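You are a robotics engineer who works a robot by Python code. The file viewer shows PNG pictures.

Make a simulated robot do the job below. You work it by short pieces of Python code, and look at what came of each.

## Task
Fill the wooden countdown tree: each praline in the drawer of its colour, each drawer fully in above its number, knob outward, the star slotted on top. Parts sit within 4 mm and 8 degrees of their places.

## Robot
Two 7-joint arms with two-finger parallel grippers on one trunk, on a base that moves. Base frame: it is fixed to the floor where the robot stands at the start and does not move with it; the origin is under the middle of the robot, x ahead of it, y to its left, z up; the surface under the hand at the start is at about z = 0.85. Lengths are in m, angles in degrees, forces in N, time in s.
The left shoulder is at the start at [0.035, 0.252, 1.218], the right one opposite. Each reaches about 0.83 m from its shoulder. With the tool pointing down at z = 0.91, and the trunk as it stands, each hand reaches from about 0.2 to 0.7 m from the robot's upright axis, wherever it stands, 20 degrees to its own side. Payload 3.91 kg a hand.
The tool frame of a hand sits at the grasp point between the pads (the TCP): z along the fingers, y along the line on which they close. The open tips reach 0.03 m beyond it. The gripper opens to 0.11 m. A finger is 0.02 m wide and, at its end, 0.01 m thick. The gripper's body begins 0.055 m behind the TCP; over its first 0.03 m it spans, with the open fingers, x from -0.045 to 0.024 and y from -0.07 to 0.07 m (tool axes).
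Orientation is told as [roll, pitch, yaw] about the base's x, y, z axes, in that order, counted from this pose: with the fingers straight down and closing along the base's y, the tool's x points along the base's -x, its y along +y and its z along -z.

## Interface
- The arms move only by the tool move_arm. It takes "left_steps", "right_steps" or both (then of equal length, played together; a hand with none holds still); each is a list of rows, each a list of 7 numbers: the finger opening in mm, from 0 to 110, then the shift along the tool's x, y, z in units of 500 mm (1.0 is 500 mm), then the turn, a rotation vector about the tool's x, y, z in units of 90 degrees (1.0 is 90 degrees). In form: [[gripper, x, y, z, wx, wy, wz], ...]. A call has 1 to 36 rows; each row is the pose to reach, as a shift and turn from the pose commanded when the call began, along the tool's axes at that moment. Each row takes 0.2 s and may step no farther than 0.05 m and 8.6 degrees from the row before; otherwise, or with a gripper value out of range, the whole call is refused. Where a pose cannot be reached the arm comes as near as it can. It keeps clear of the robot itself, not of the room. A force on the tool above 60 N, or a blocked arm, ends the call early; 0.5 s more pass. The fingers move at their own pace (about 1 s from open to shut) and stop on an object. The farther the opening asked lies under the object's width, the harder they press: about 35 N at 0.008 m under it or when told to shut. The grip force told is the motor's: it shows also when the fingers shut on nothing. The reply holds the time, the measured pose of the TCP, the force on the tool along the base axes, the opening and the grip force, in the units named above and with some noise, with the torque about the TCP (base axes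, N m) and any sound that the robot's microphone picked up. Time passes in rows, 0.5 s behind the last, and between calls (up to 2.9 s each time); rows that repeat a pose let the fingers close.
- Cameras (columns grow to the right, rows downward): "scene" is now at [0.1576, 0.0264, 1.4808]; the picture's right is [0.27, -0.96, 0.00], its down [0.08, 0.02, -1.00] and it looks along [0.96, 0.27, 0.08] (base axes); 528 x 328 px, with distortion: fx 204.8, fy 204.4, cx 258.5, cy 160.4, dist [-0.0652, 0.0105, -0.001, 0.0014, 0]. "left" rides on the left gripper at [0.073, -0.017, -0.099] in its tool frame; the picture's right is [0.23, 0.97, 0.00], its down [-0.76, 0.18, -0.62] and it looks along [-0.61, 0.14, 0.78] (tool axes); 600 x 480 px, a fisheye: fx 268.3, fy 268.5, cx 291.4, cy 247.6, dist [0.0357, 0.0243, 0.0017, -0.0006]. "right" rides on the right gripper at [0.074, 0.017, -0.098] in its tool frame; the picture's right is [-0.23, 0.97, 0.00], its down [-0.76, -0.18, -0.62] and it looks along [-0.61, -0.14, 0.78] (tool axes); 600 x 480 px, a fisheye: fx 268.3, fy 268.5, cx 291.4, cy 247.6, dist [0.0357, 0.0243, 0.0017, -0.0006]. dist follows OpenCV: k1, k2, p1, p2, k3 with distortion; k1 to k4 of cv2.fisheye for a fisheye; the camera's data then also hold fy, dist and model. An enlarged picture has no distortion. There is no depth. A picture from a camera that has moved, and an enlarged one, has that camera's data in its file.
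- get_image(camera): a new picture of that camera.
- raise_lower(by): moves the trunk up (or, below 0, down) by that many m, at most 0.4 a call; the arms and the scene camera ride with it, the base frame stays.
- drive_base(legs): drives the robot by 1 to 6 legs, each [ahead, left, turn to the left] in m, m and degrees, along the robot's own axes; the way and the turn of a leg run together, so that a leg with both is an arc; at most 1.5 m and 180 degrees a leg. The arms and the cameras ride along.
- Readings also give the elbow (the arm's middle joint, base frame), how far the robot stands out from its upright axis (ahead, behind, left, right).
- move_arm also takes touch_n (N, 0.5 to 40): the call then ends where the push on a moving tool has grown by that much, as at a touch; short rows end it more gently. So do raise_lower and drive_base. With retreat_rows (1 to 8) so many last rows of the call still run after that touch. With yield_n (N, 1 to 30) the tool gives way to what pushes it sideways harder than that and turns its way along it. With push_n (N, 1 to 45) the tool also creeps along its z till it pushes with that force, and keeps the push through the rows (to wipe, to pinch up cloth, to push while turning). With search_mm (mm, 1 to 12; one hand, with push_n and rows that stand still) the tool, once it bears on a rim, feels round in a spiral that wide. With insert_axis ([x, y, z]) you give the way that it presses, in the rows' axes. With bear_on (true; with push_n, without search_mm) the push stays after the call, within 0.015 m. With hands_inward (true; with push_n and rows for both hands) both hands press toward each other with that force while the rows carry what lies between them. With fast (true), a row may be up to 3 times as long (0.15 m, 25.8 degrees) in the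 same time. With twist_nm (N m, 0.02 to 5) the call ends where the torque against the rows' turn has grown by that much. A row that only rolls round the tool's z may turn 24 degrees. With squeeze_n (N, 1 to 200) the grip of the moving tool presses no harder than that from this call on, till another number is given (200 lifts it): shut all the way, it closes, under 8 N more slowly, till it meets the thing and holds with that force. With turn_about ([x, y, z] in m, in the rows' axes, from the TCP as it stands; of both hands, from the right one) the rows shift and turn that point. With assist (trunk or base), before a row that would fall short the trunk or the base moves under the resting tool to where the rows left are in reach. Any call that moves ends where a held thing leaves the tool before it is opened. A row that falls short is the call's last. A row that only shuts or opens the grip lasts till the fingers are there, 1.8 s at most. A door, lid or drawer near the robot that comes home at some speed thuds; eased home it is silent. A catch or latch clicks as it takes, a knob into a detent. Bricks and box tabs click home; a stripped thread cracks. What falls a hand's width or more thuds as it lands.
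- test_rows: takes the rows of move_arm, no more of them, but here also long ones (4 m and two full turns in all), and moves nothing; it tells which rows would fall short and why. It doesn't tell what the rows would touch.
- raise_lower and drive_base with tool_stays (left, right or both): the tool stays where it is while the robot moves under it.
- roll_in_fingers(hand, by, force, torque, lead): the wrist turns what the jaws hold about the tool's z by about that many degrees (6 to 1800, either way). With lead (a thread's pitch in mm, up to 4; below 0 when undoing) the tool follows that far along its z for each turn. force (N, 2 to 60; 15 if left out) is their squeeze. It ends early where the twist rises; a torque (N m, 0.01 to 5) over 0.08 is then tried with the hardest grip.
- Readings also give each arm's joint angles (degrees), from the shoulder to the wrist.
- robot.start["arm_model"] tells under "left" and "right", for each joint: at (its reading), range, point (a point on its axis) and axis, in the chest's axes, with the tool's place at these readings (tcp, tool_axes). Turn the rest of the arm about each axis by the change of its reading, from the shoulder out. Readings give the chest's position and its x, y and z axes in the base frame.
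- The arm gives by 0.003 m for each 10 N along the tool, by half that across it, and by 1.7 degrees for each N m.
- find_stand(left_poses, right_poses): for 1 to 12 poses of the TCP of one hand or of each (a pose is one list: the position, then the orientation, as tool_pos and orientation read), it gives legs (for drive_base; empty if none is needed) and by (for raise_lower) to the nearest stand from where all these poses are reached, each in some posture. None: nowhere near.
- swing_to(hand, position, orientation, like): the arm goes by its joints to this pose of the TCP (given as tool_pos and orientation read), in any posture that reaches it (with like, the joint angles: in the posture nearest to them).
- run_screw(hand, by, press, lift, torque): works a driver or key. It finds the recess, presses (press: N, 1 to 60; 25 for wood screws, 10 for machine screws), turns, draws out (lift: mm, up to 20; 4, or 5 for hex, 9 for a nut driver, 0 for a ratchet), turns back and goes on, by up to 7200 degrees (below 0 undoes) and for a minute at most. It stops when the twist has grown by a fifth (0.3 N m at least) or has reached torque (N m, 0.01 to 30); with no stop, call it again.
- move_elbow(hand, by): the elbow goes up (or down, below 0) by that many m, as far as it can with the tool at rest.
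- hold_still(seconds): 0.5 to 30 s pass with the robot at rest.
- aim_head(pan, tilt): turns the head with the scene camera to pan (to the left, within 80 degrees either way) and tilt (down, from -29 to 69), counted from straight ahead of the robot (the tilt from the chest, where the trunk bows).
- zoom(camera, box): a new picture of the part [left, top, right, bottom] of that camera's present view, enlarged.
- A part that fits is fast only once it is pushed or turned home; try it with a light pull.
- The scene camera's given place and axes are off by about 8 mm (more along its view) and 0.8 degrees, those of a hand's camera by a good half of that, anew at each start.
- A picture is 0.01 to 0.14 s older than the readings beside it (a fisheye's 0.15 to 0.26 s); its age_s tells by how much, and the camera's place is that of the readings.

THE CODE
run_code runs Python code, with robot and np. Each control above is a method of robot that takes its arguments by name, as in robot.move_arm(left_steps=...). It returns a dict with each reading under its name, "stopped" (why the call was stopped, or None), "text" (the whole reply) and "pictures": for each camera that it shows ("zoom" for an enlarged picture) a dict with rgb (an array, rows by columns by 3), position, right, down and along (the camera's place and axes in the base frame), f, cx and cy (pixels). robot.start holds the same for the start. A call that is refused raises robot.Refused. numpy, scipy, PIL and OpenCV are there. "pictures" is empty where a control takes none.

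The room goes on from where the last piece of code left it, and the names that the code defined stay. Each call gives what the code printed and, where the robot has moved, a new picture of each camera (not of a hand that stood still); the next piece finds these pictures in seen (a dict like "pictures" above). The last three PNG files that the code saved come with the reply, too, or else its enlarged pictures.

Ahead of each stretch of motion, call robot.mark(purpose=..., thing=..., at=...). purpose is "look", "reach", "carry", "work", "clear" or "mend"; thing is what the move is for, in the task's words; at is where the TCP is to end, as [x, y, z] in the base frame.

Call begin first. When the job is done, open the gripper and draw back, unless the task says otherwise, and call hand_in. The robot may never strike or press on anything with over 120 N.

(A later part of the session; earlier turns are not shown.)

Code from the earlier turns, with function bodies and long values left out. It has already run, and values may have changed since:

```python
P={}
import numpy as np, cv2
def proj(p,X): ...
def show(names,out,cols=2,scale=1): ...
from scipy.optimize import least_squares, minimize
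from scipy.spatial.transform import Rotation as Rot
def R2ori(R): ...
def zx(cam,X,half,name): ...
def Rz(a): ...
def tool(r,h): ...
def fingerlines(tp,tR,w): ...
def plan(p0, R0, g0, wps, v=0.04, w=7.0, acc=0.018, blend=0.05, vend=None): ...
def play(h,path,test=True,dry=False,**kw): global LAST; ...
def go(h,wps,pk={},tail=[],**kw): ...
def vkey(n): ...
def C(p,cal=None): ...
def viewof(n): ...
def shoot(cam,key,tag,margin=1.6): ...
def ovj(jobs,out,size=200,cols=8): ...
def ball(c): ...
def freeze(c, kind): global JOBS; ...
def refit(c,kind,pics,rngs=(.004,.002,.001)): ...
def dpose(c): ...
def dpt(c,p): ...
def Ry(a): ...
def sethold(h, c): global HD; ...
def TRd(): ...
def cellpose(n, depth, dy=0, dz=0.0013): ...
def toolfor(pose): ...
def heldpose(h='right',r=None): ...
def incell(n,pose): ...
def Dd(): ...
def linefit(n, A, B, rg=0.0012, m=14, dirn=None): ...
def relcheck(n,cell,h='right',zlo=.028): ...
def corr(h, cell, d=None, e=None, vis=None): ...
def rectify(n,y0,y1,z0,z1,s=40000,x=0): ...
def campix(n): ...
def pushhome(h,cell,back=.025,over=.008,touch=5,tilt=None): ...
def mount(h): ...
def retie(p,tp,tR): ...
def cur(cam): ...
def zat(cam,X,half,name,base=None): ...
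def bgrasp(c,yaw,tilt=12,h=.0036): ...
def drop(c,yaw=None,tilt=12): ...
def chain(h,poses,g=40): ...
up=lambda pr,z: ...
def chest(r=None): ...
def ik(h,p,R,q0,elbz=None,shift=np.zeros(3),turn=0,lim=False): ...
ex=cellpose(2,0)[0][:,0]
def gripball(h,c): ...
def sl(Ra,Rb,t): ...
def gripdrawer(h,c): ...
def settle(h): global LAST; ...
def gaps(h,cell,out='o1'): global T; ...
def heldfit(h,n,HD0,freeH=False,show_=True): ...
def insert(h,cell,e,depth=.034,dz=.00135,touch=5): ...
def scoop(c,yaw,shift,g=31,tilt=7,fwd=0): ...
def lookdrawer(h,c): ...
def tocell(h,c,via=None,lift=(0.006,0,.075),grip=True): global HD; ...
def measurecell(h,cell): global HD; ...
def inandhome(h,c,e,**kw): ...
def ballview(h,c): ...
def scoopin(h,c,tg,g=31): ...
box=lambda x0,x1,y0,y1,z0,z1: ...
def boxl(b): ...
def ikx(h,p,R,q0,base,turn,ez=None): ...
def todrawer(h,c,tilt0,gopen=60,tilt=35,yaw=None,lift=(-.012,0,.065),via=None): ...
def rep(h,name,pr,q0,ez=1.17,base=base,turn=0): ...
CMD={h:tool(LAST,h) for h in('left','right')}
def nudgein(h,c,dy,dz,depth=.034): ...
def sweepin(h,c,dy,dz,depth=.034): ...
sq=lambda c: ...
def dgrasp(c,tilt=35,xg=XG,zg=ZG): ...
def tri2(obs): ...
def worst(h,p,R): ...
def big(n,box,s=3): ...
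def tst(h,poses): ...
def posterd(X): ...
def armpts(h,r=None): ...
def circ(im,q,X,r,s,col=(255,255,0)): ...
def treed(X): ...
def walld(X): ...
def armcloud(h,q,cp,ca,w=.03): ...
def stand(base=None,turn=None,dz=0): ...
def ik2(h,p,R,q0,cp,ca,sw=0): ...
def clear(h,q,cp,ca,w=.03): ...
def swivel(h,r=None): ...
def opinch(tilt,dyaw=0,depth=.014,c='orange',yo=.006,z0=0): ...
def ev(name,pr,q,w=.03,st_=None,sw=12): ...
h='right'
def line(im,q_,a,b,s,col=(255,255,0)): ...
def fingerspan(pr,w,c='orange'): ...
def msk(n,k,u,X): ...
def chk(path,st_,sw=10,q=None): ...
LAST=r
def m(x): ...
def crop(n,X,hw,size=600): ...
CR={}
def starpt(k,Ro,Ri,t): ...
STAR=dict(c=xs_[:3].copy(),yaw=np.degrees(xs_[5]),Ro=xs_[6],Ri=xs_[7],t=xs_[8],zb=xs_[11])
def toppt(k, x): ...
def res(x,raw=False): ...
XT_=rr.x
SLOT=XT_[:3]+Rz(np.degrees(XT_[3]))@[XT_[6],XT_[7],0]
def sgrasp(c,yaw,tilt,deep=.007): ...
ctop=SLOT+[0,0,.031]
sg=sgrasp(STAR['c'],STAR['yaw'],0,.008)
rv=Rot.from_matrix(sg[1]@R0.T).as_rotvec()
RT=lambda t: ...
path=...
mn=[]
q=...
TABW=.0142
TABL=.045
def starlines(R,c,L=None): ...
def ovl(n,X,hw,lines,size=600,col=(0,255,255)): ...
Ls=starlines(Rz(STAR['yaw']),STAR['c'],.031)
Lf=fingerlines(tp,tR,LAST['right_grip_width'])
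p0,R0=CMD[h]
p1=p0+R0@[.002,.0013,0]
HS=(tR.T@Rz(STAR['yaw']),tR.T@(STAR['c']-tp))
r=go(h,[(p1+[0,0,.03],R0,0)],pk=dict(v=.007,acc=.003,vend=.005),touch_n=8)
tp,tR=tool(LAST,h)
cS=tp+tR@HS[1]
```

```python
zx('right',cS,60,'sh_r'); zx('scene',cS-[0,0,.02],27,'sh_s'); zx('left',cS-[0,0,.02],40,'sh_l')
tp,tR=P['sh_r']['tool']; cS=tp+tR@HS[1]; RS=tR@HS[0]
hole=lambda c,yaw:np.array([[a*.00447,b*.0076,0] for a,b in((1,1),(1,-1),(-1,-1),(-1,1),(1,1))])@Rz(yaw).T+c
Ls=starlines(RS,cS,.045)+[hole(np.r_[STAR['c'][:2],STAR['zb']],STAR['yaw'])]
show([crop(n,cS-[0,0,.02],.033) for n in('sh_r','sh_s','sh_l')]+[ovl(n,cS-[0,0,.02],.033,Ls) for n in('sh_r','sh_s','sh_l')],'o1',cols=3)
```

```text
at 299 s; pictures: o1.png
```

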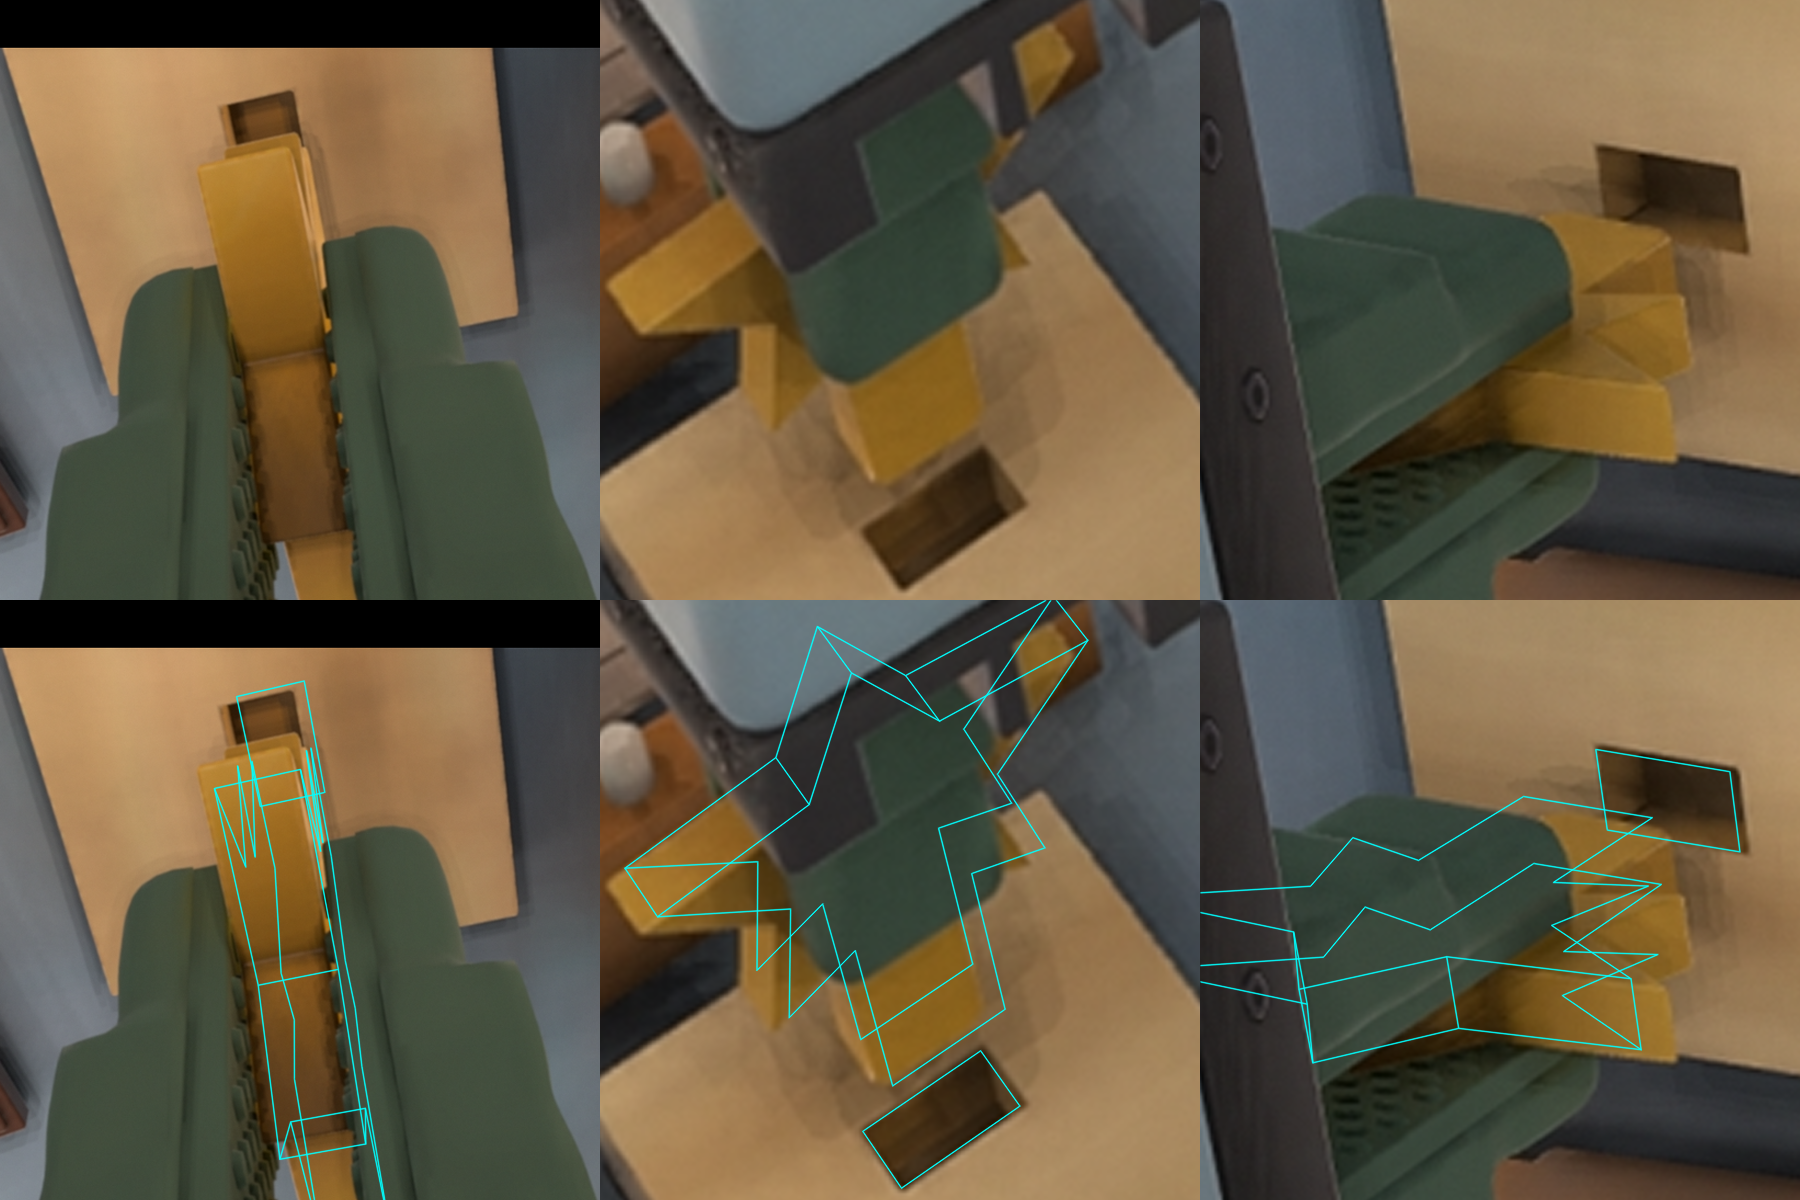

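```python
def spt(k,L):
    if k[1:3]=='ta': return np.array([STAR['t']/2*(1 if k[0]=='b' else -1)*.9,(TABW/2-.0005)*(1 if k[3]=='L' else -1),-L])
    return starpt(k,STAR['Ro'],STAR['Ri'],STAR['t'])
OH={'sh_r':((0,0),dict(fL=(198,167),bL=(292,147),fiL=(246,364),biL=(327,349),fT=(260,544),fLL=(224,150),bLL=(297,133))),
'sh_s':((600,0),dict(fL=(641,334),bL=(607,288),fLL=(775,431),bLL=(740,386),fR=(1075,56),fLR=(1028,263),ftaL=(880,484),ftaR=(979,421))),
'sh_l':((1200,0),dict(fL=(1667,388),bL=(1677,461),fLL=(1685,295),bLL=(1693,368),ftaL=(1667,232),ftaR=(1548,215)))}
CRh={n:CR[n] for n in OH}
def res(x,raw=False):
    R=HS[0]@Rot.from_rotvec(x[3:6]).as_matrix(); t=HS[1]+x[:3]; o=[]
    for n,(off,d) in OH.items():
        q=C(n); oo,s=CRh[n]; sh=0 if n=='sh_r' else x[7:10]
        for k,uv in d.items(): o.append(((proj(q,tp+tR@(R@spt(k,x[6])+t)+sh)[0]-oo)*s+off-uv)/2)
    if not raw: o+= [x[3:6]/np.radians(.4),x[7:10]/.0012,[(HS[1][2]+x[2]-.0228)/.001]]
    return np.concatenate(o)
rr=least_squares(res,np.r_[np.zeros(6),.044,0,0,0],x_scale=.001,loss='soft_l1'); x=rr.x
print((x[:3]*1000).round(2),np.degrees(x[3:6]).round(2),'L',x[6],'world shift',(x[7:]*1000).round(2),'rms',np.sqrt(np.mean(res(x,True)**2))*2)
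HS2=(HS[0]@Rot.from_rotvec(x[3:6]).as_matrix(),HS[1]+x[:3]); TABL=x[6]; print(HS2[1]*1000, Rot.from_matrix(tR@HS2[0]).as_euler('xyz',degrees=True))
def startool(tabend,yaw=2.95):
    R=Rz(yaw)@HS2[0].T; return np.array(tabend)+[0,0,TABL]-R@HS2[1],R
hv=startool(SLOT+[0,0,.006]); print(hv[0],R2ori(hv[1]))
p0,R0=CMD[h]
path=plan(p0,R0,0,[(np.array([.52,-.03,1.20]),R0,0,.12),(hv[0]+[-.035,.04,.035],hv[1],0,.05),(hv[0]+[0,0,.016],hv[1],0,.012),(hv[0],hv[1],0)],v=.04,acc=.012,vend=.002)
q=np.array(LAST['right_joint angles'])
for p,R,g in path:
    q,er=ik2(h,p,R,q,*stand(),12); a,b=clear(h,q,*stand(),.008); X=np.concatenate(starlines(R@HS2[0],p+R@HS2[1])); print(p.round(3),q.round(0),round(er,1),min(a.values()),min(b.values()),'star',int(treed(X).min()*1000),'tab z',X[:,2].min().round(3))
play(h,path,dry=True)
```

```text
[ 2.02 -0.74 -0.13] [-0.36  0.12 -0.08] L 0.04284485385600212 world shift [ 2.68 -0.17 -4.08] rms 2.826067537727201
[ 0.2949 -0.874  22.7048] [-0.3604  0.1179  3.5584]
[ 0.6436 -0.1791  1.2511] [  0.1176   0.4605 -87.1081]
[0.513 0.022 0.96 ] [ 108.   31. -106.  100.  -90.   75.  -25.] 0.0 67 197 star 102 tab z 0.894
[0.513 0.017 0.98 ] [ 111.   32. -106.  101.  -88.   76.  -26.] 0.0 67 193 star 102 tab z 0.915
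[0.514 0.01  1.012] [ 114.   33. -105.  101.  -85.   79.  -27.] 0.0 76 186 star 103 tab z 0.946
[0.515 0.002 1.05 ] [ 118.   35. -104.  102.  -81.   82.  -29.] 0.0 81 180 star 105 tab z 0.984
[ 0.517 -0.006  1.087] [ 122.   36. -103.  101.  -77.   85.  -30.] 0.0 93 175 star 106 tab z 1.022
[ 0.519 -0.015  1.125] [ 126.   36. -102.   99.  -74.   88.  -33.] 0.0 96 172 star 108 tab z 1.059
[ 0.525 -0.028  1.161] [ 130.   37. -102.   96.  -70.   91.  -36.] 0.0 101 170 star 106 tab z 1.095
[ 0.535 -0.044  1.194] [ 133.   37. -102.   92.  -68.   94.  -40.] 0.0 96 170 star 100 tab z 1.129
[ 0.549 -0.065  1.224] [ 136.   37. -103.   86.  -66.   97.  -46.] 0.0 85 172 star 85 tab z 1.158
[ 0.568 -0.089  1.247] [ 138.   36. -104.   78.  -66.  100.  -52.] 0.0 67 177 star 65 tab z 1.181
[ 0.589 -0.115  1.266] [ 138.   34. -106.   68.  -66.  103.  -60.] 0.0 55 186 star 42 tab z 1.201
[ 0.612 -0.143  1.279] [ 138.   31. -107.   57.  -67.  105.  -68.] 0.0 60 196 star 26 tab z 1.213
[ 0.631 -0.165  1.274] [ 136.   29. -107.   48.  -69.  106.  -74.] 0.0 56 178 star 20 tab z 1.208
[ 0.642 -0.178  1.264] [ 134.   28. -107.   43.  -70.  105.  -78.] 0.0 46 168 star 10 tab z 1.198
[ 0.644 -0.179  1.253] [ 133.   29. -107.   45.  -70.  104.  -78.] 0.0 35 167 star 0 tab z 1.187
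[ 0.644 -0.179  1.251] [ 133.   29. -107.   45.  -70.  104.  -77.] 0.0 33 167 star 0 tab z 1.186
16 every row is in reach
at 299 s; pictures: scene
```

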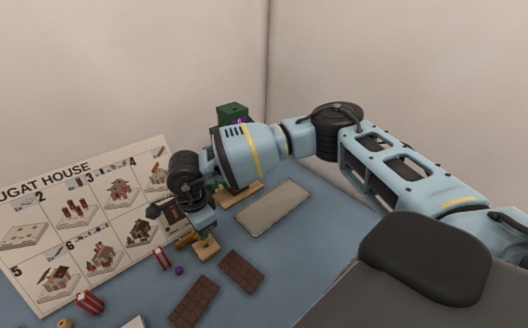

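```python
HS=HS2; hv=startool(SLOT+[0,0,.007])
path=plan(p0,R0,0,[(np.array([.52,-.03,1.20]),R0,0,.12),(hv[0]+[-.035,.04,.035],hv[1],0,.05),(hv[0]+[0,0,.016],hv[1],0,.012),(hv[0],hv[1],0)],v=.04,acc=.012,vend=.002)
robot.mark(purpose="carry", thing="star", at=list(hv[0]-[0,0,.019]))
r=play(h,path); settle(h)
def slotview(tag):
    global Ls
    zx('right',SLOT+[.005,0,.005],75,tag+'r'); zx('scene',SLOT+[0,0,.012],27,tag+'s'); zx('left',SLOT+[0,0,.012],40,tag+'l')
    tp,tR=P[tag+'r']['tool']; Ls=starlines(tR@HS[0],tp+tR@HS[1])+[hole(SLOT,2.95),np.array([toppt(k,XT_) for k in('Bbl','Bbr','Bfr','Bfl','Bbl')])]
    print('tab end rel slot (model)',Rz(2.95).T@(tp+tR@(HS[1]+HS[0]@[0,0,-TABL])-SLOT)*1000,Rot.from_matrix(Rz(2.95).T@tR@HS[0]).as_euler('xyz',degrees=True).round(2))
    a=[(tag+'r',SLOT+[.01,0,.005],.05),(tag+'s',SLOT+[0,0,.018],.035),(tag+'l',SLOT+[0,0,.018],.035)]
    show([crop(*k) for k in a]+[ovl(*k,Ls) for k in a],'o1',cols=3)
slotview('hv')
```

```text
right t 303.1 pos [0.644, -0.1824, 1.2519] ori [0.0, 0.7, -87.1] F [0.1, -0.3, 0.4] T [-0.02, 0.0, -0.01] w 0.0076 gf 29.3 
  q [129.7, 29.1, -99.5, 43.8, -76.4, 106.8, -78.0] elb [0.3539, -0.2319, 1.3474] out [0.658, 0.28, 0.442, 0.453] stopped None
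   ["right joints allow a turn about the tool's z of: [250.0, -90.0]"]
   err mm [ 0.4 -3.3 -0.2] deg [0.23 0.13 0.01]
settled right [0.644, -0.1824, 1.2518] [0.0, 0.6, -87.1] [0.0, -0.5, -0.2] err [ 0.4 -3.3 -0.3]
tab end rel slot (model) [ 0.1034 -3.1992  6.7192] [0.14 0.12 0.01]
at 304 s; pictures: scene, right, o1.png
```

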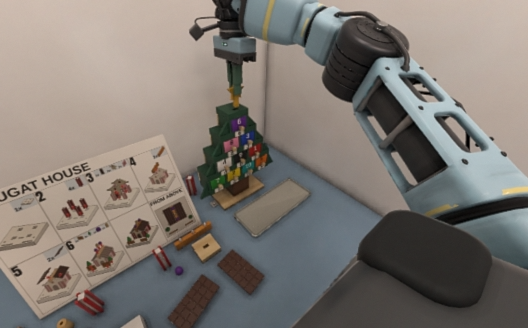

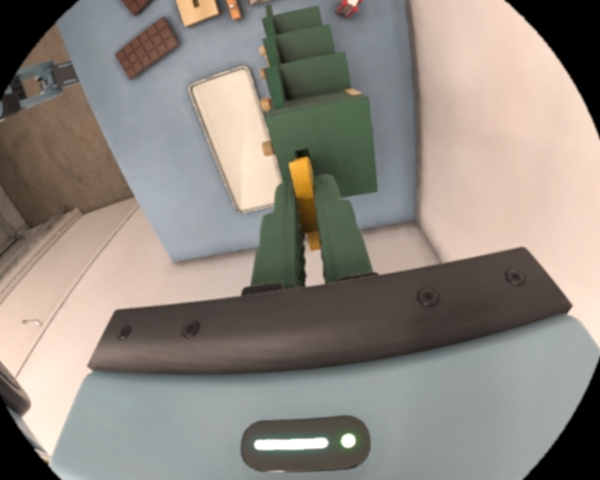

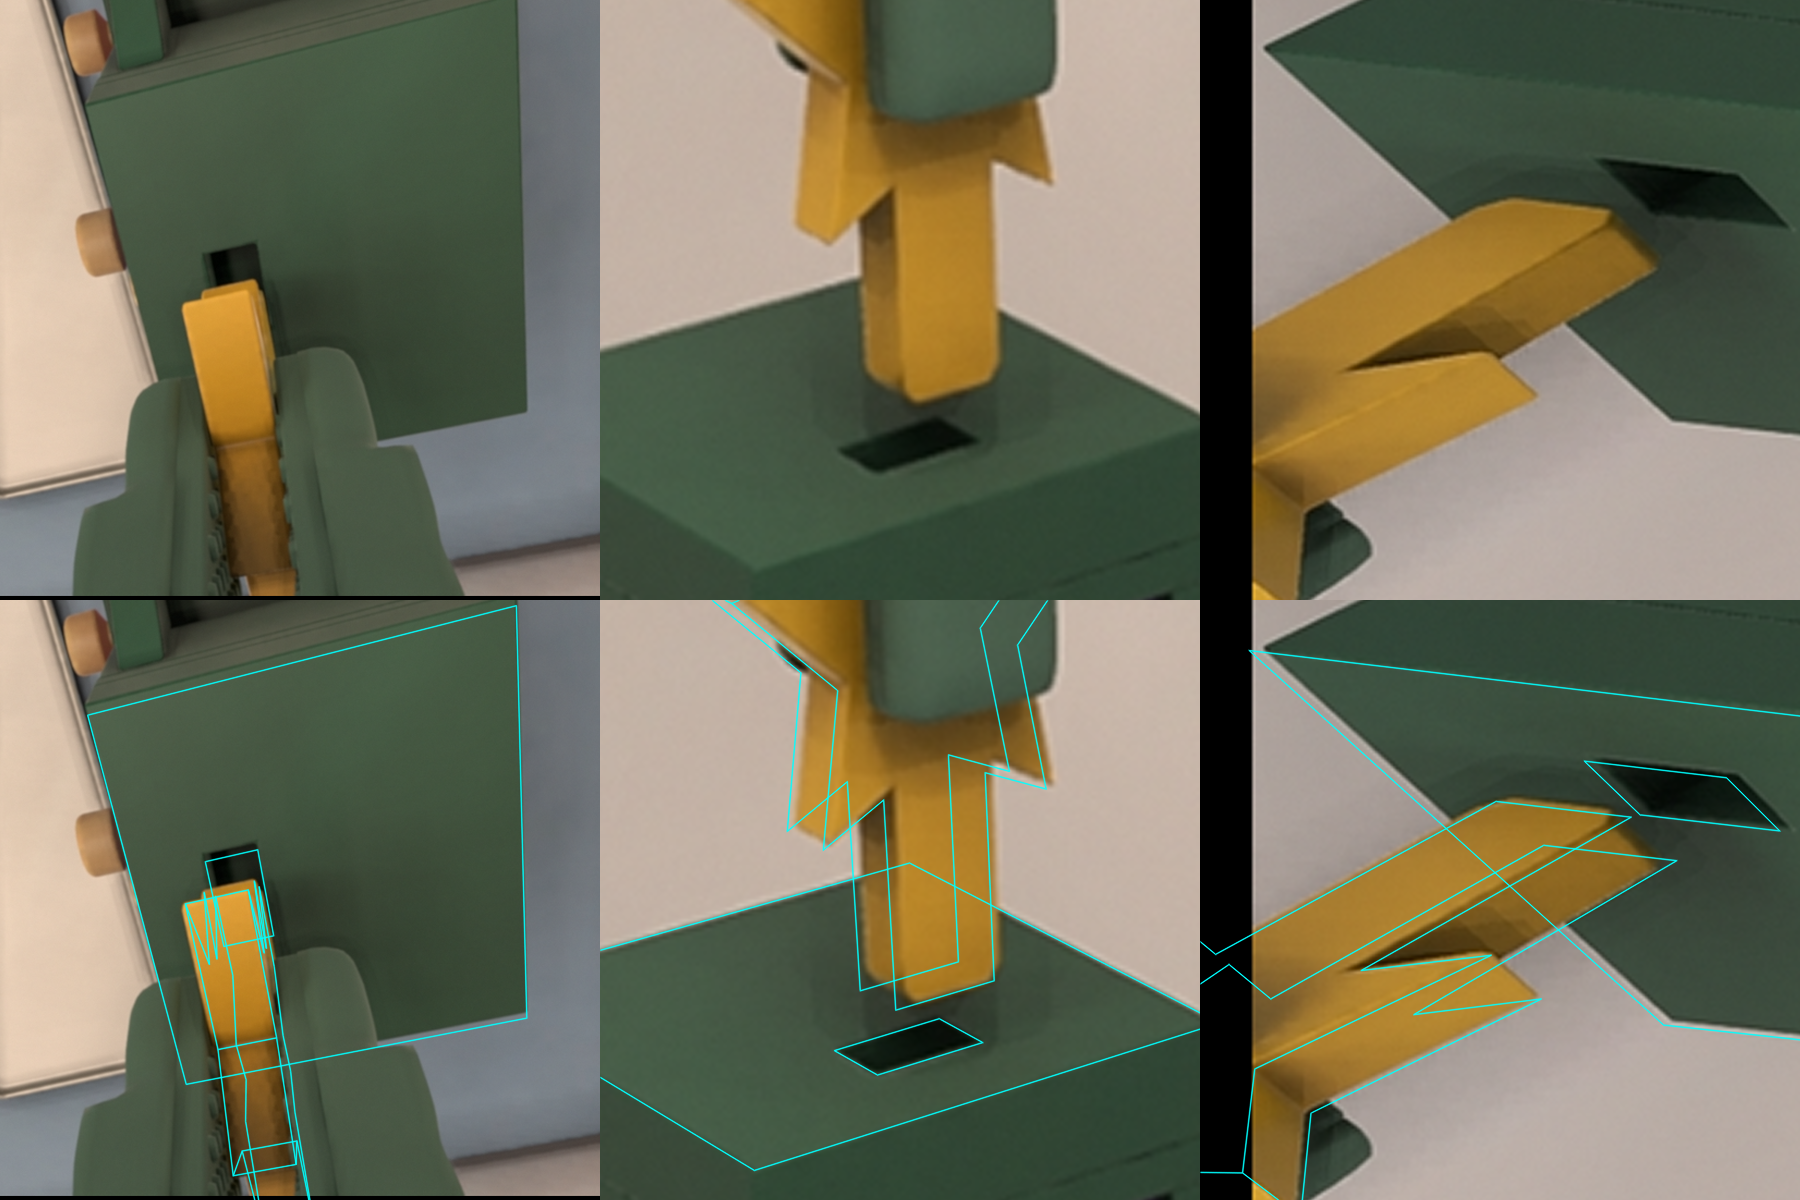

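```python
def spt2(k):
    if k[1:3]=='ju': return np.array([-STAR['t']/2,TABW/2*(1 if k[3]=='L' else -1),-.0177])
    return starpt(k,STAR['Ro'],STAR['Ri'],STAR['t'])
def relfit(OJ):
    tp,tR=P[list(OJ)[0]]['tool']; CRj={n:CR[n] for n in OJ}
    def res(x,raw=False):
        o=[]
        for i,(n,(off,d)) in enumerate(OJ.items()):
            q=C(n); oo,s=CRj[n]; sh=x[3+3*i:6+3*i]
            for k,uv in d.items():
                X=toppt(k,XT_) if k[0] in 'BS' else tp+tR@(HS[0]@spt2(k)+HS[1])+x[:3]
                o.append(((proj(q,X+sh)[0]-oo)*s+off-uv)/2)
            if not raw: o.append(sh/.003)
        return np.concatenate(o)
    r_=least_squares(res,np.zeros(3+3*len(OJ)),x_scale=.001,loss='soft_l1'); x=r_.x; sd=np.sqrt(np.diag(np.linalg.inv(r_.jac.T@r_.jac)))[:3]
    d=tp+tR@(HS[1]+HS[0]@[0,0,-TABL])+x[:3]-SLOT
    print('seen minus model',(x[:3]*1000).round(2),'sd',(sd*1000).round(2),'tab end rel slot',(Rz(2.95).T@d*1000).round(2),'rms',np.sqrt(np.mean(res(x,True)**2))*2); return d
dS=relfit({'hvr':((0,0),dict(Bfl=(85,105),Bbr=(527,412),Sfl=(202,254),Sbl=(256,243),fL=(182,303),bL=(249,289),fiL=(216,447),biL=(275,436),fLL=(202,292),bLL=(254,279))),
'hvs':((600,0),dict(fLL=(830,245),bLL=(796,227),fLR=(1054,184),fjuL=(894,187),fjuR=(993,159),Sbl=(835,451),Sbr=(939,418),Sfr=(981,441),Sfl=(877,474),Bfl=(753,570))),
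'hvl':((1200,0),dict(fLL=(1497,354),bLL=(1537,395),fjuL=(1345,371),Sfr=(1594,158),Sfl=(1737,175),Sbl=(1792,229),Sbr=(1650,212),Bfr=(1263,48),Bbr=(1673,421)))})
```

```text
seen minus model [-0.06 -1.06  0.46] sd [0.18 0.18 0.18] tab end rel slot [-0.01 -4.25  7.18] rms 2.6364067747458275
at 304 s; pictures: none, as the robot has not moved
```

```python
p0,R0=CMD[h]; Rt=Rz(2.95); p1=p0+Rt@[0,.0034,-.004]
r=play(h,[(p0+Rt@[0,.002,-.001],R0,0),(p0+Rt@[0,.0032,-.003],R0,0),(p1,R0,0)])
slotview('hv')
```

```text
right t 304.5 pos [0.6437, -0.1792, 1.2484] ori [0.0, 0.7, -87.1] F [0.1, 0.9, -0.2] T [0.01, -0.04, 0.0] w 0.0076 gf 28.6 
  q [129.4, 29.5, -99.4, 45.3, -76.3, 106.3, -76.8] elb [0.3551, -0.2341, 1.3438] out [0.658, 0.28, 0.442, 0.455] stopped None
   ["right joints allow a turn about the tool's z of: [250.0, -90.0]"]
   err mm [ 0.3 -3.5  0.3] deg [0.23 0.13 0.01]
tab end rel slot (model) [-0.0314  0.1264  3.3204] [0.24 0.12 0.01]
at 305 s; pictures: scene, right, o1.png
```

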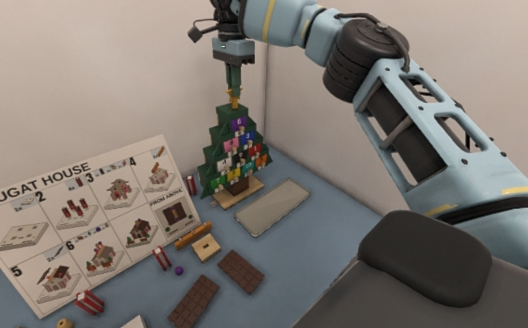

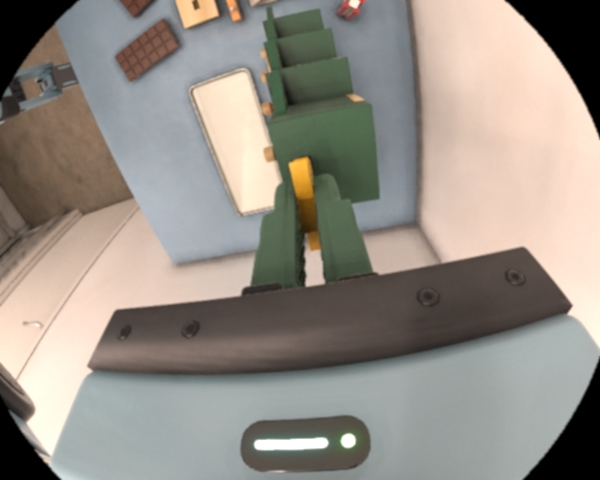

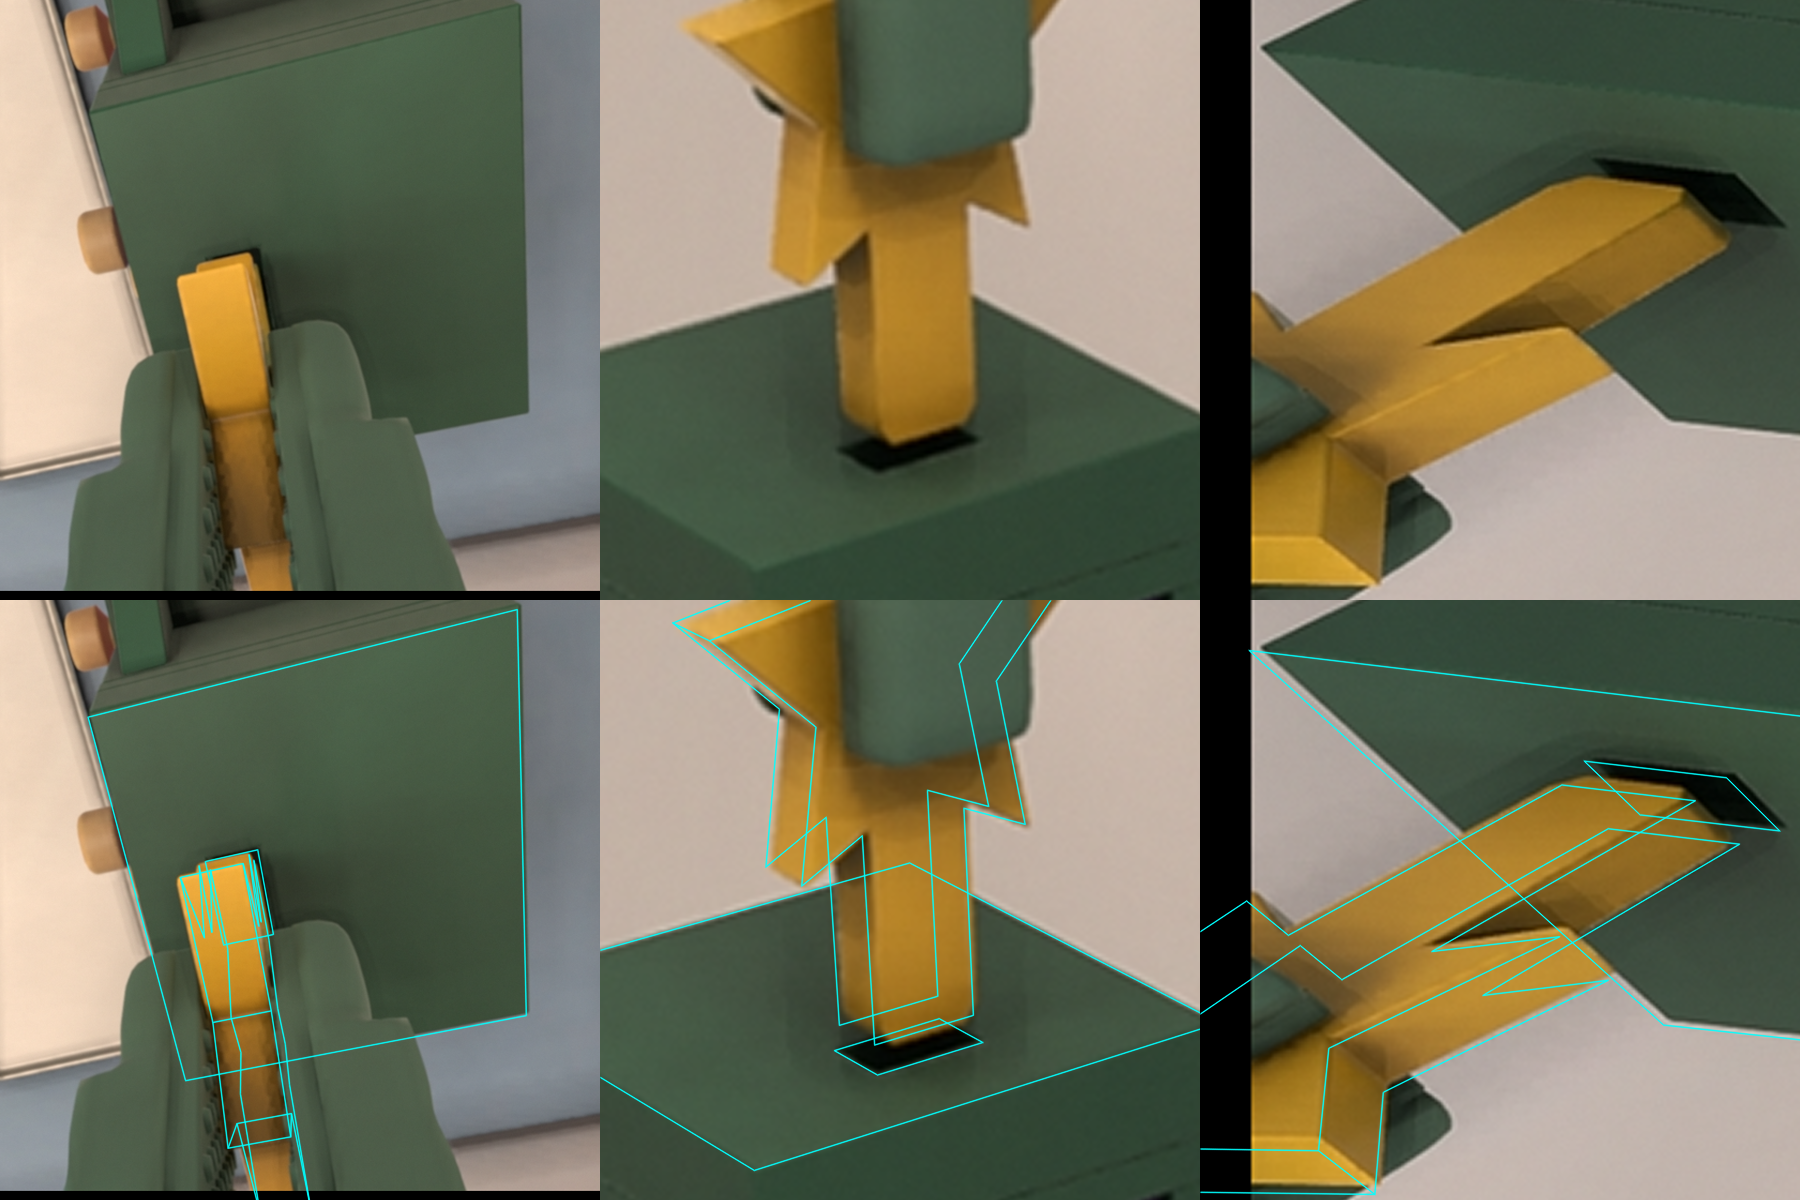

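```python
p0,R0=CMD[h]
robot.mark(purpose="work", thing="star", at=list(tool(LAST,h)[0]-[0,0,.016]))
r=go(h,[(p0+Rt@[0,.0002,-.026],R0,0)],pk=dict(v=.003,acc=.002,vend=.002),touch_n=8)
slotview('in')
```

```text
right t 305.9 pos [0.6436, -0.178, 1.245] ori [-0.1, 0.6, -87.1] F [-0.5, -0.3, -0.2] T [0.02, -0.05, -0.03] w 0.0076 gf 28.9 
  q [129.2, 29.8, -99.2, 45.9, -76.4, 106.1, -76.5] elb [0.3551, -0.2323, 1.3441] out [0.658, 0.28, 0.442, 0.457] stopped stopped in row 5 (right hand): the force on the tool changed by as much as was asked; the commanded pose now lies on the row's line, as far along as the tool got
   ["right joints allow a turn about the tool's z of: [250.0, -90.0]", "stopped in row 5 (right hand): the force on the tool changed by as much as was asked; the commanded pose now lies on the row's line, as far along as the tool got"]
   err mm [ 0.2 -2.5 22.9] deg [0.13 0.22 0.01]
tab end rel slot (model) [-0.184   1.2156 -0.079 ] [0.14 0.22 0.01]
at 306 s; pictures: scene, right, o1.png
```

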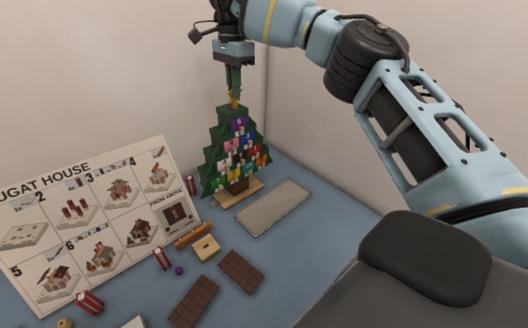

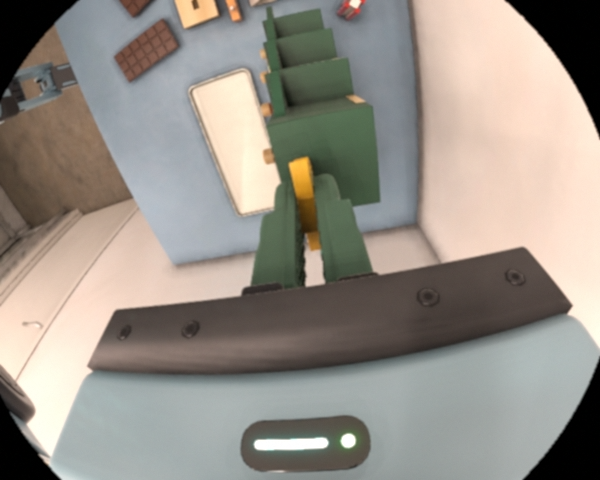

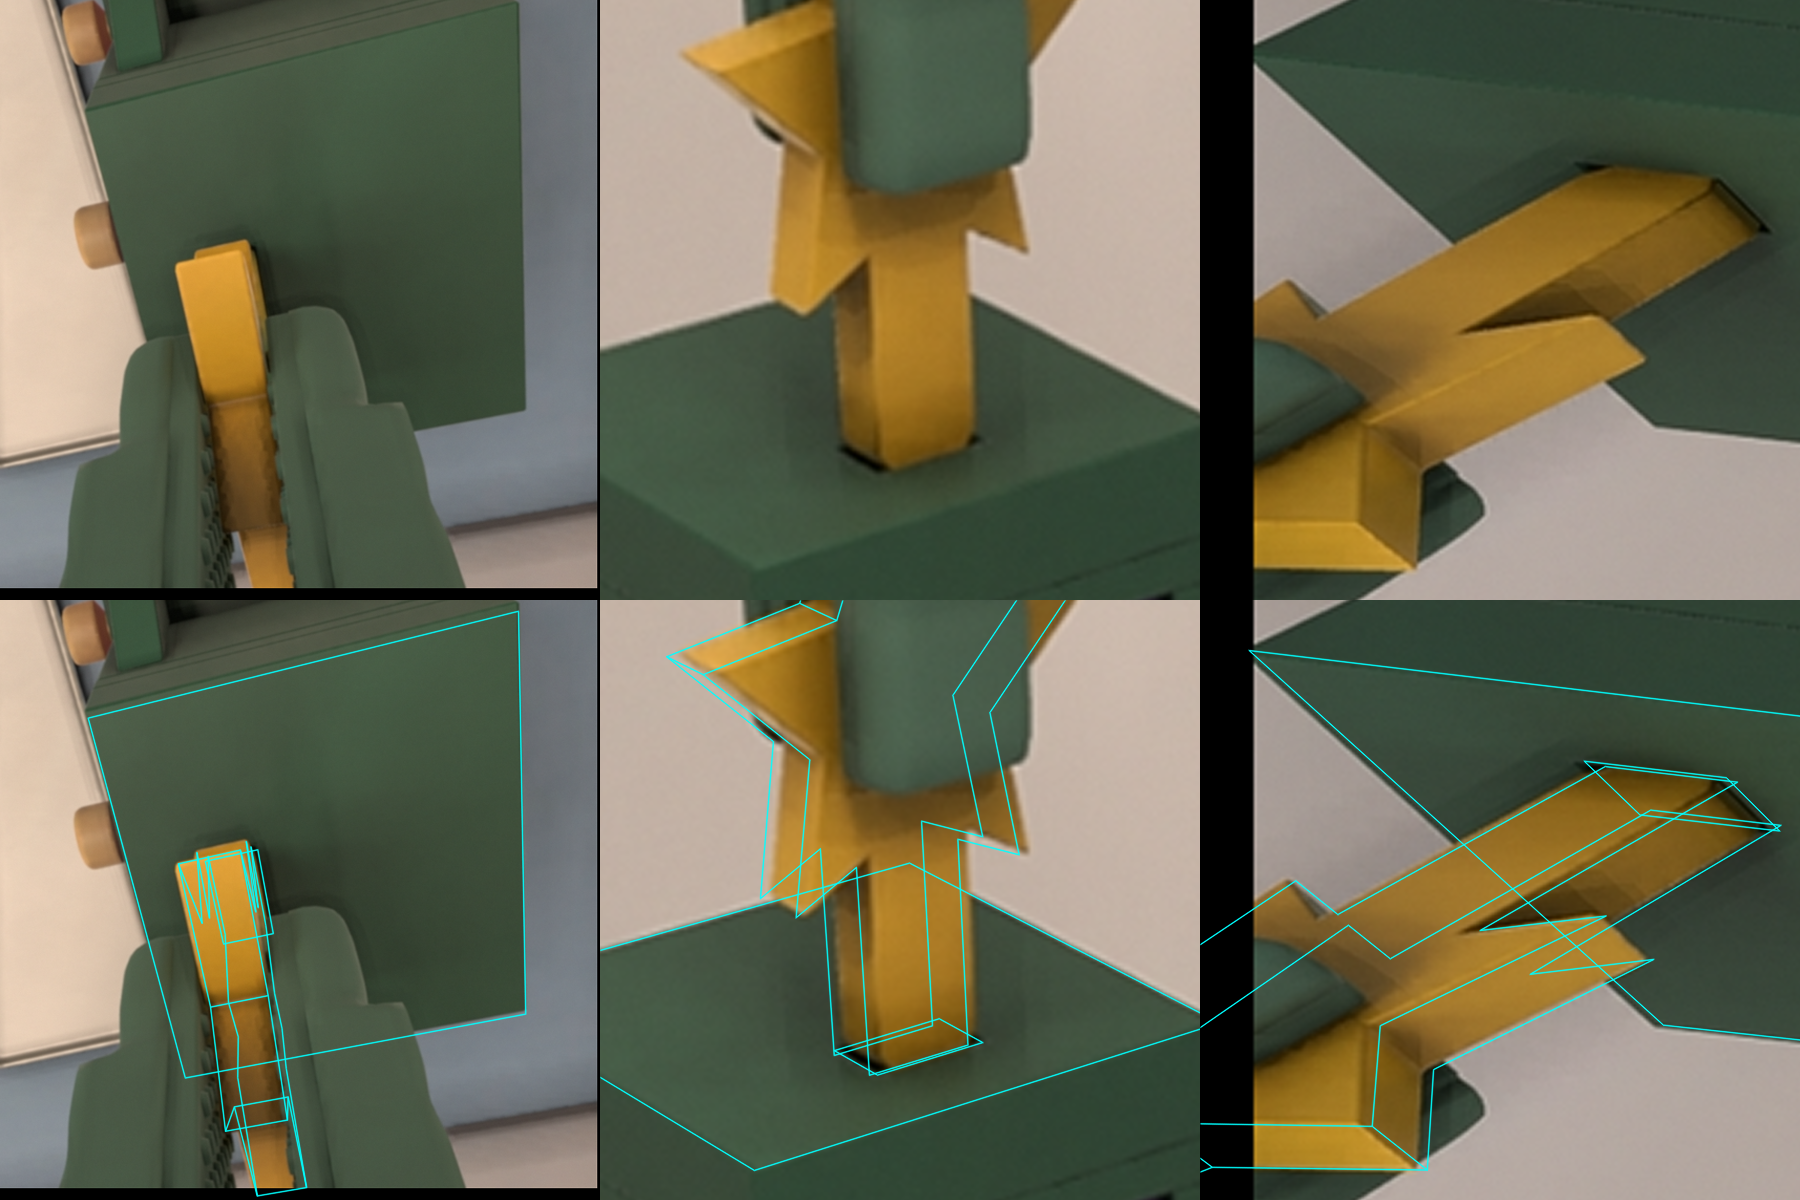

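```python
p0,R0=CMD[h]
path=[(p0+Rt@np.array(d_)/1000,R0,0) for d_ in ((.7,0,.3),(1.0,0,-.2),(1.4,0,-.9),(1.5,0,-2.2))]
path+=plan(path[-1][0],R0,0,[(p0+Rt@[.001,0,-.008],R0,0),(p0+Rt@[.001,0,-.023],R0,0)],v=.003,acc=.002,vend=.002)
r=play(h,path,touch_n=8)
slotview('in')
```

```text
right t 308.7 pos [0.6446, -0.1764, 1.2307] ori [-0.1, 0.7, -87.1] F [-1.3, 0.2, 0.8] T [0.01, 0.05, 0.0] w 0.0076 gf 28.6 
  q [128.0, 30.8, -99.1, 47.9, -76.6, 104.8, -75.6] elb [0.3532, -0.2404, 1.3333] out [0.659, 0.28, 0.442, 0.462] stopped stopped in row 11 (right hand): the force on the tool changed by as much as was asked; the commanded pose now lies on the row's line, as far along as the tool got
   ["right joints allow a turn about the tool's z of: [250.0, -90.0]", "stopped in row 11 (right hand): the force on the tool changed by as much as was asked; the commanded pose now lies on the row's line, as far along as the tool got"]
   err mm [0.  1.5 8.7] deg [0.1  0.01 0.  ]
tab end rel slot (model) [  0.8971   2.8765 -14.3778] [0.24 0.22 0.01]
at 309 s; pictures: scene, right, o1.png
```

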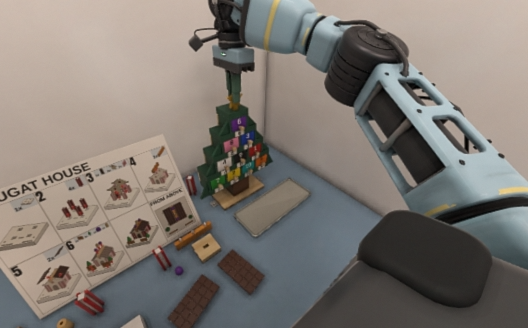

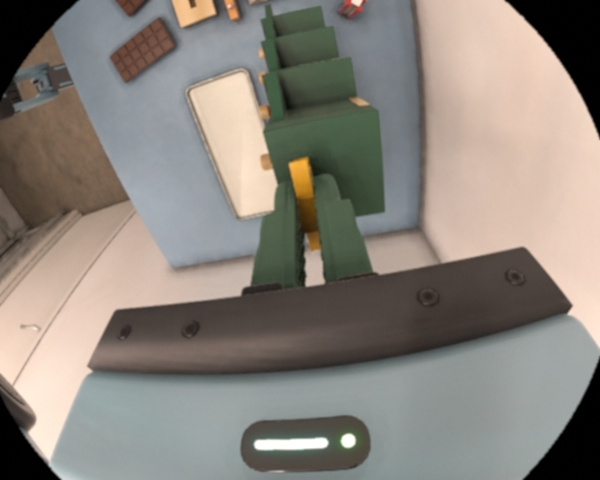

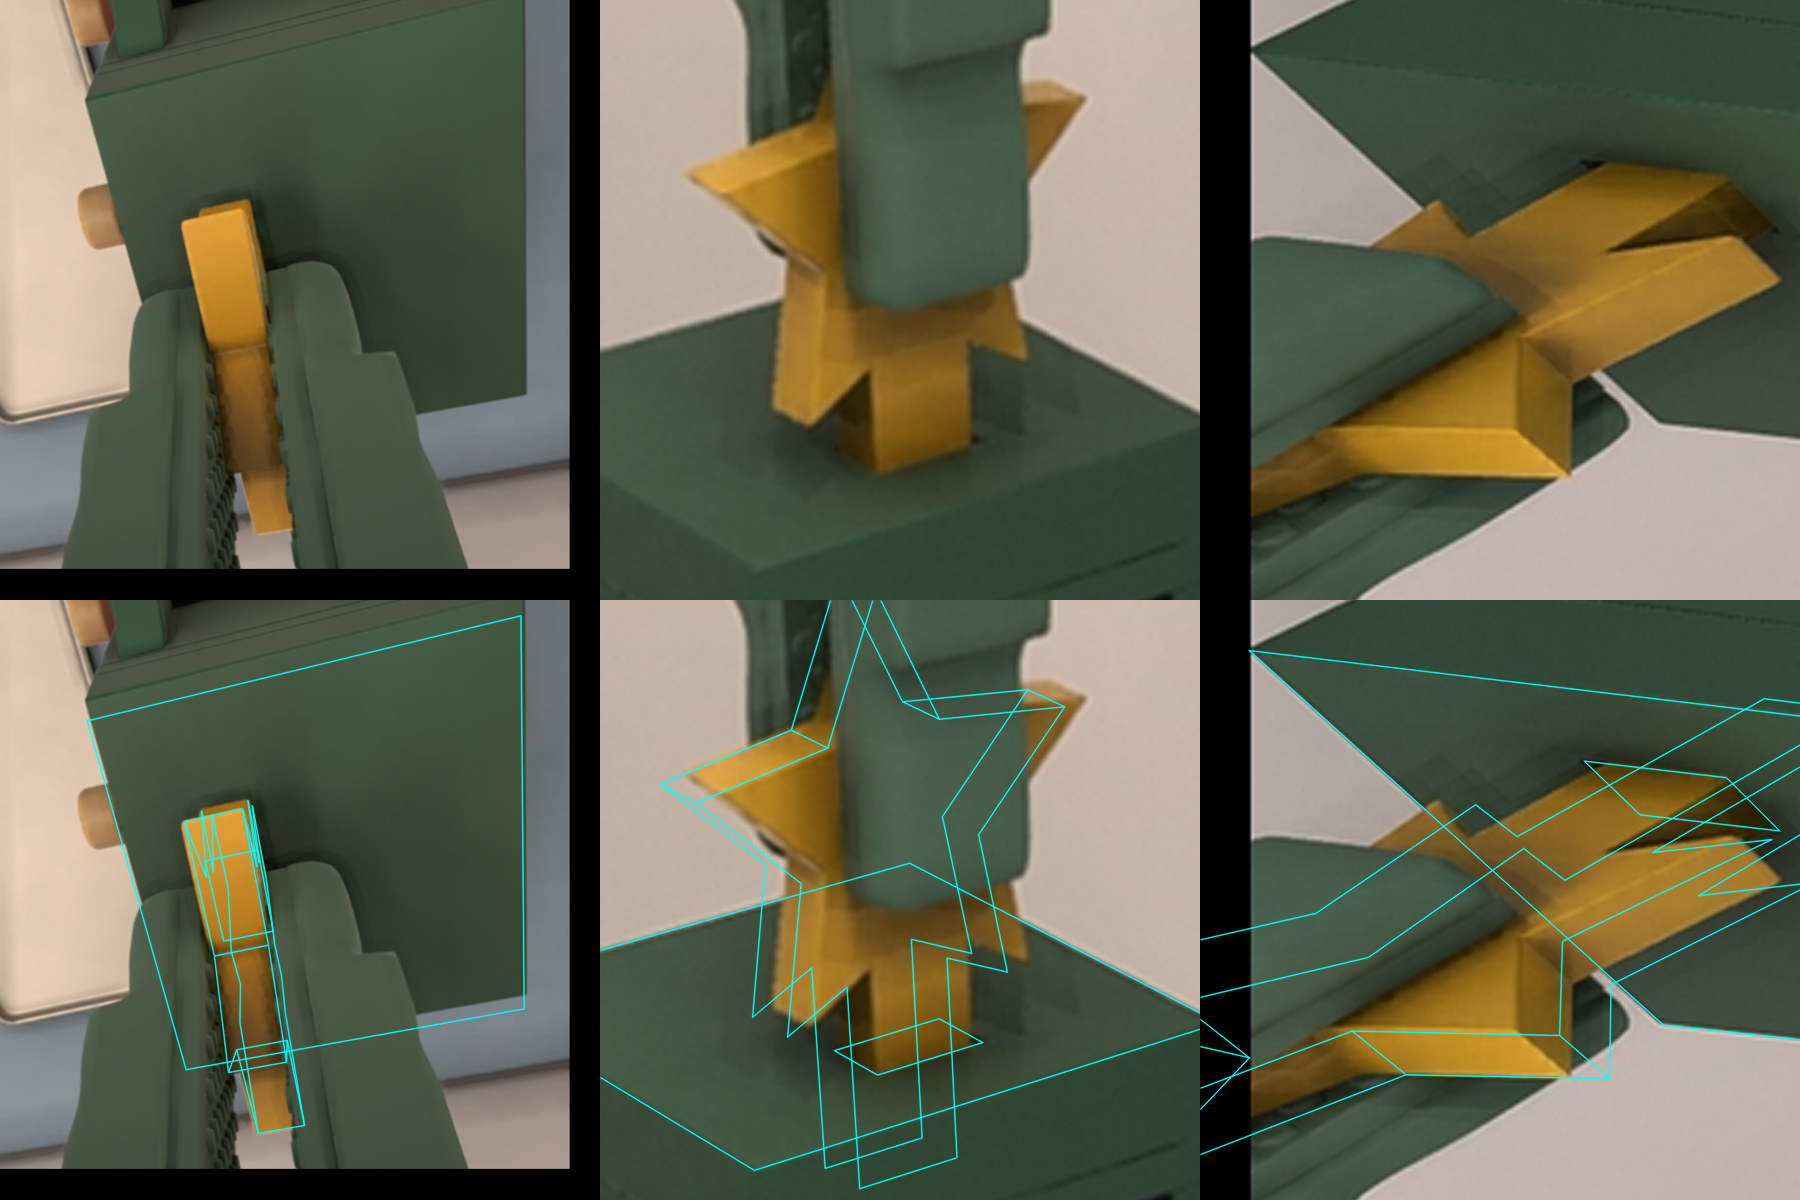

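```python
p0,R0=CMD[h]; z_before=LAST['right_tool_pos'][2]
r=play(h,[(p0,R0,0)]*4,push_n=14)
CMD[h]=tool(LAST,h)
print(r['text'].split('\n')[-3:], 'sank mm',(z_before-LAST['right_tool_pos'][2])*1000)
slotview('pr')
```

```text
right t 309.7 pos [0.6433, -0.1765, 1.2309] ori [0.5, 0.5, -87.0] F [0.3, 0.1, 14.9] T [-0.05, 0.06, -0.03] w 0.0076 gf 28.7 
  q [127.9, 31.2, -99.0, 48.7, -76.9, 104.2, -75.2] elb [0.3528, -0.2389, 1.3365] out [0.658, 0.28, 0.443, 0.464] stopped None
   ["right joints allow a turn about the tool's z of: [250.0, -90.0]"]
   err mm [-1.3 -0.1  0.2] deg [-0.17 -0.61  0.09]
['chest position: [0.0528, 0.1582, 1.2309]', 'chest axes: [[0.9642, 0.0001, -0.2653], [-0.0003, 1.0, -0.0004], [0.2653, 0.0005, 0.9642]]', 'head pan, tilt: [-38.0, 38.0]'] sank mm -0.20000000000020002
tab end rel slot (model) [  0.279    2.6135 -14.1877] [ 0.04 -0.38  0.1 ]
at 310 s; pictures: scene, o1.png
```

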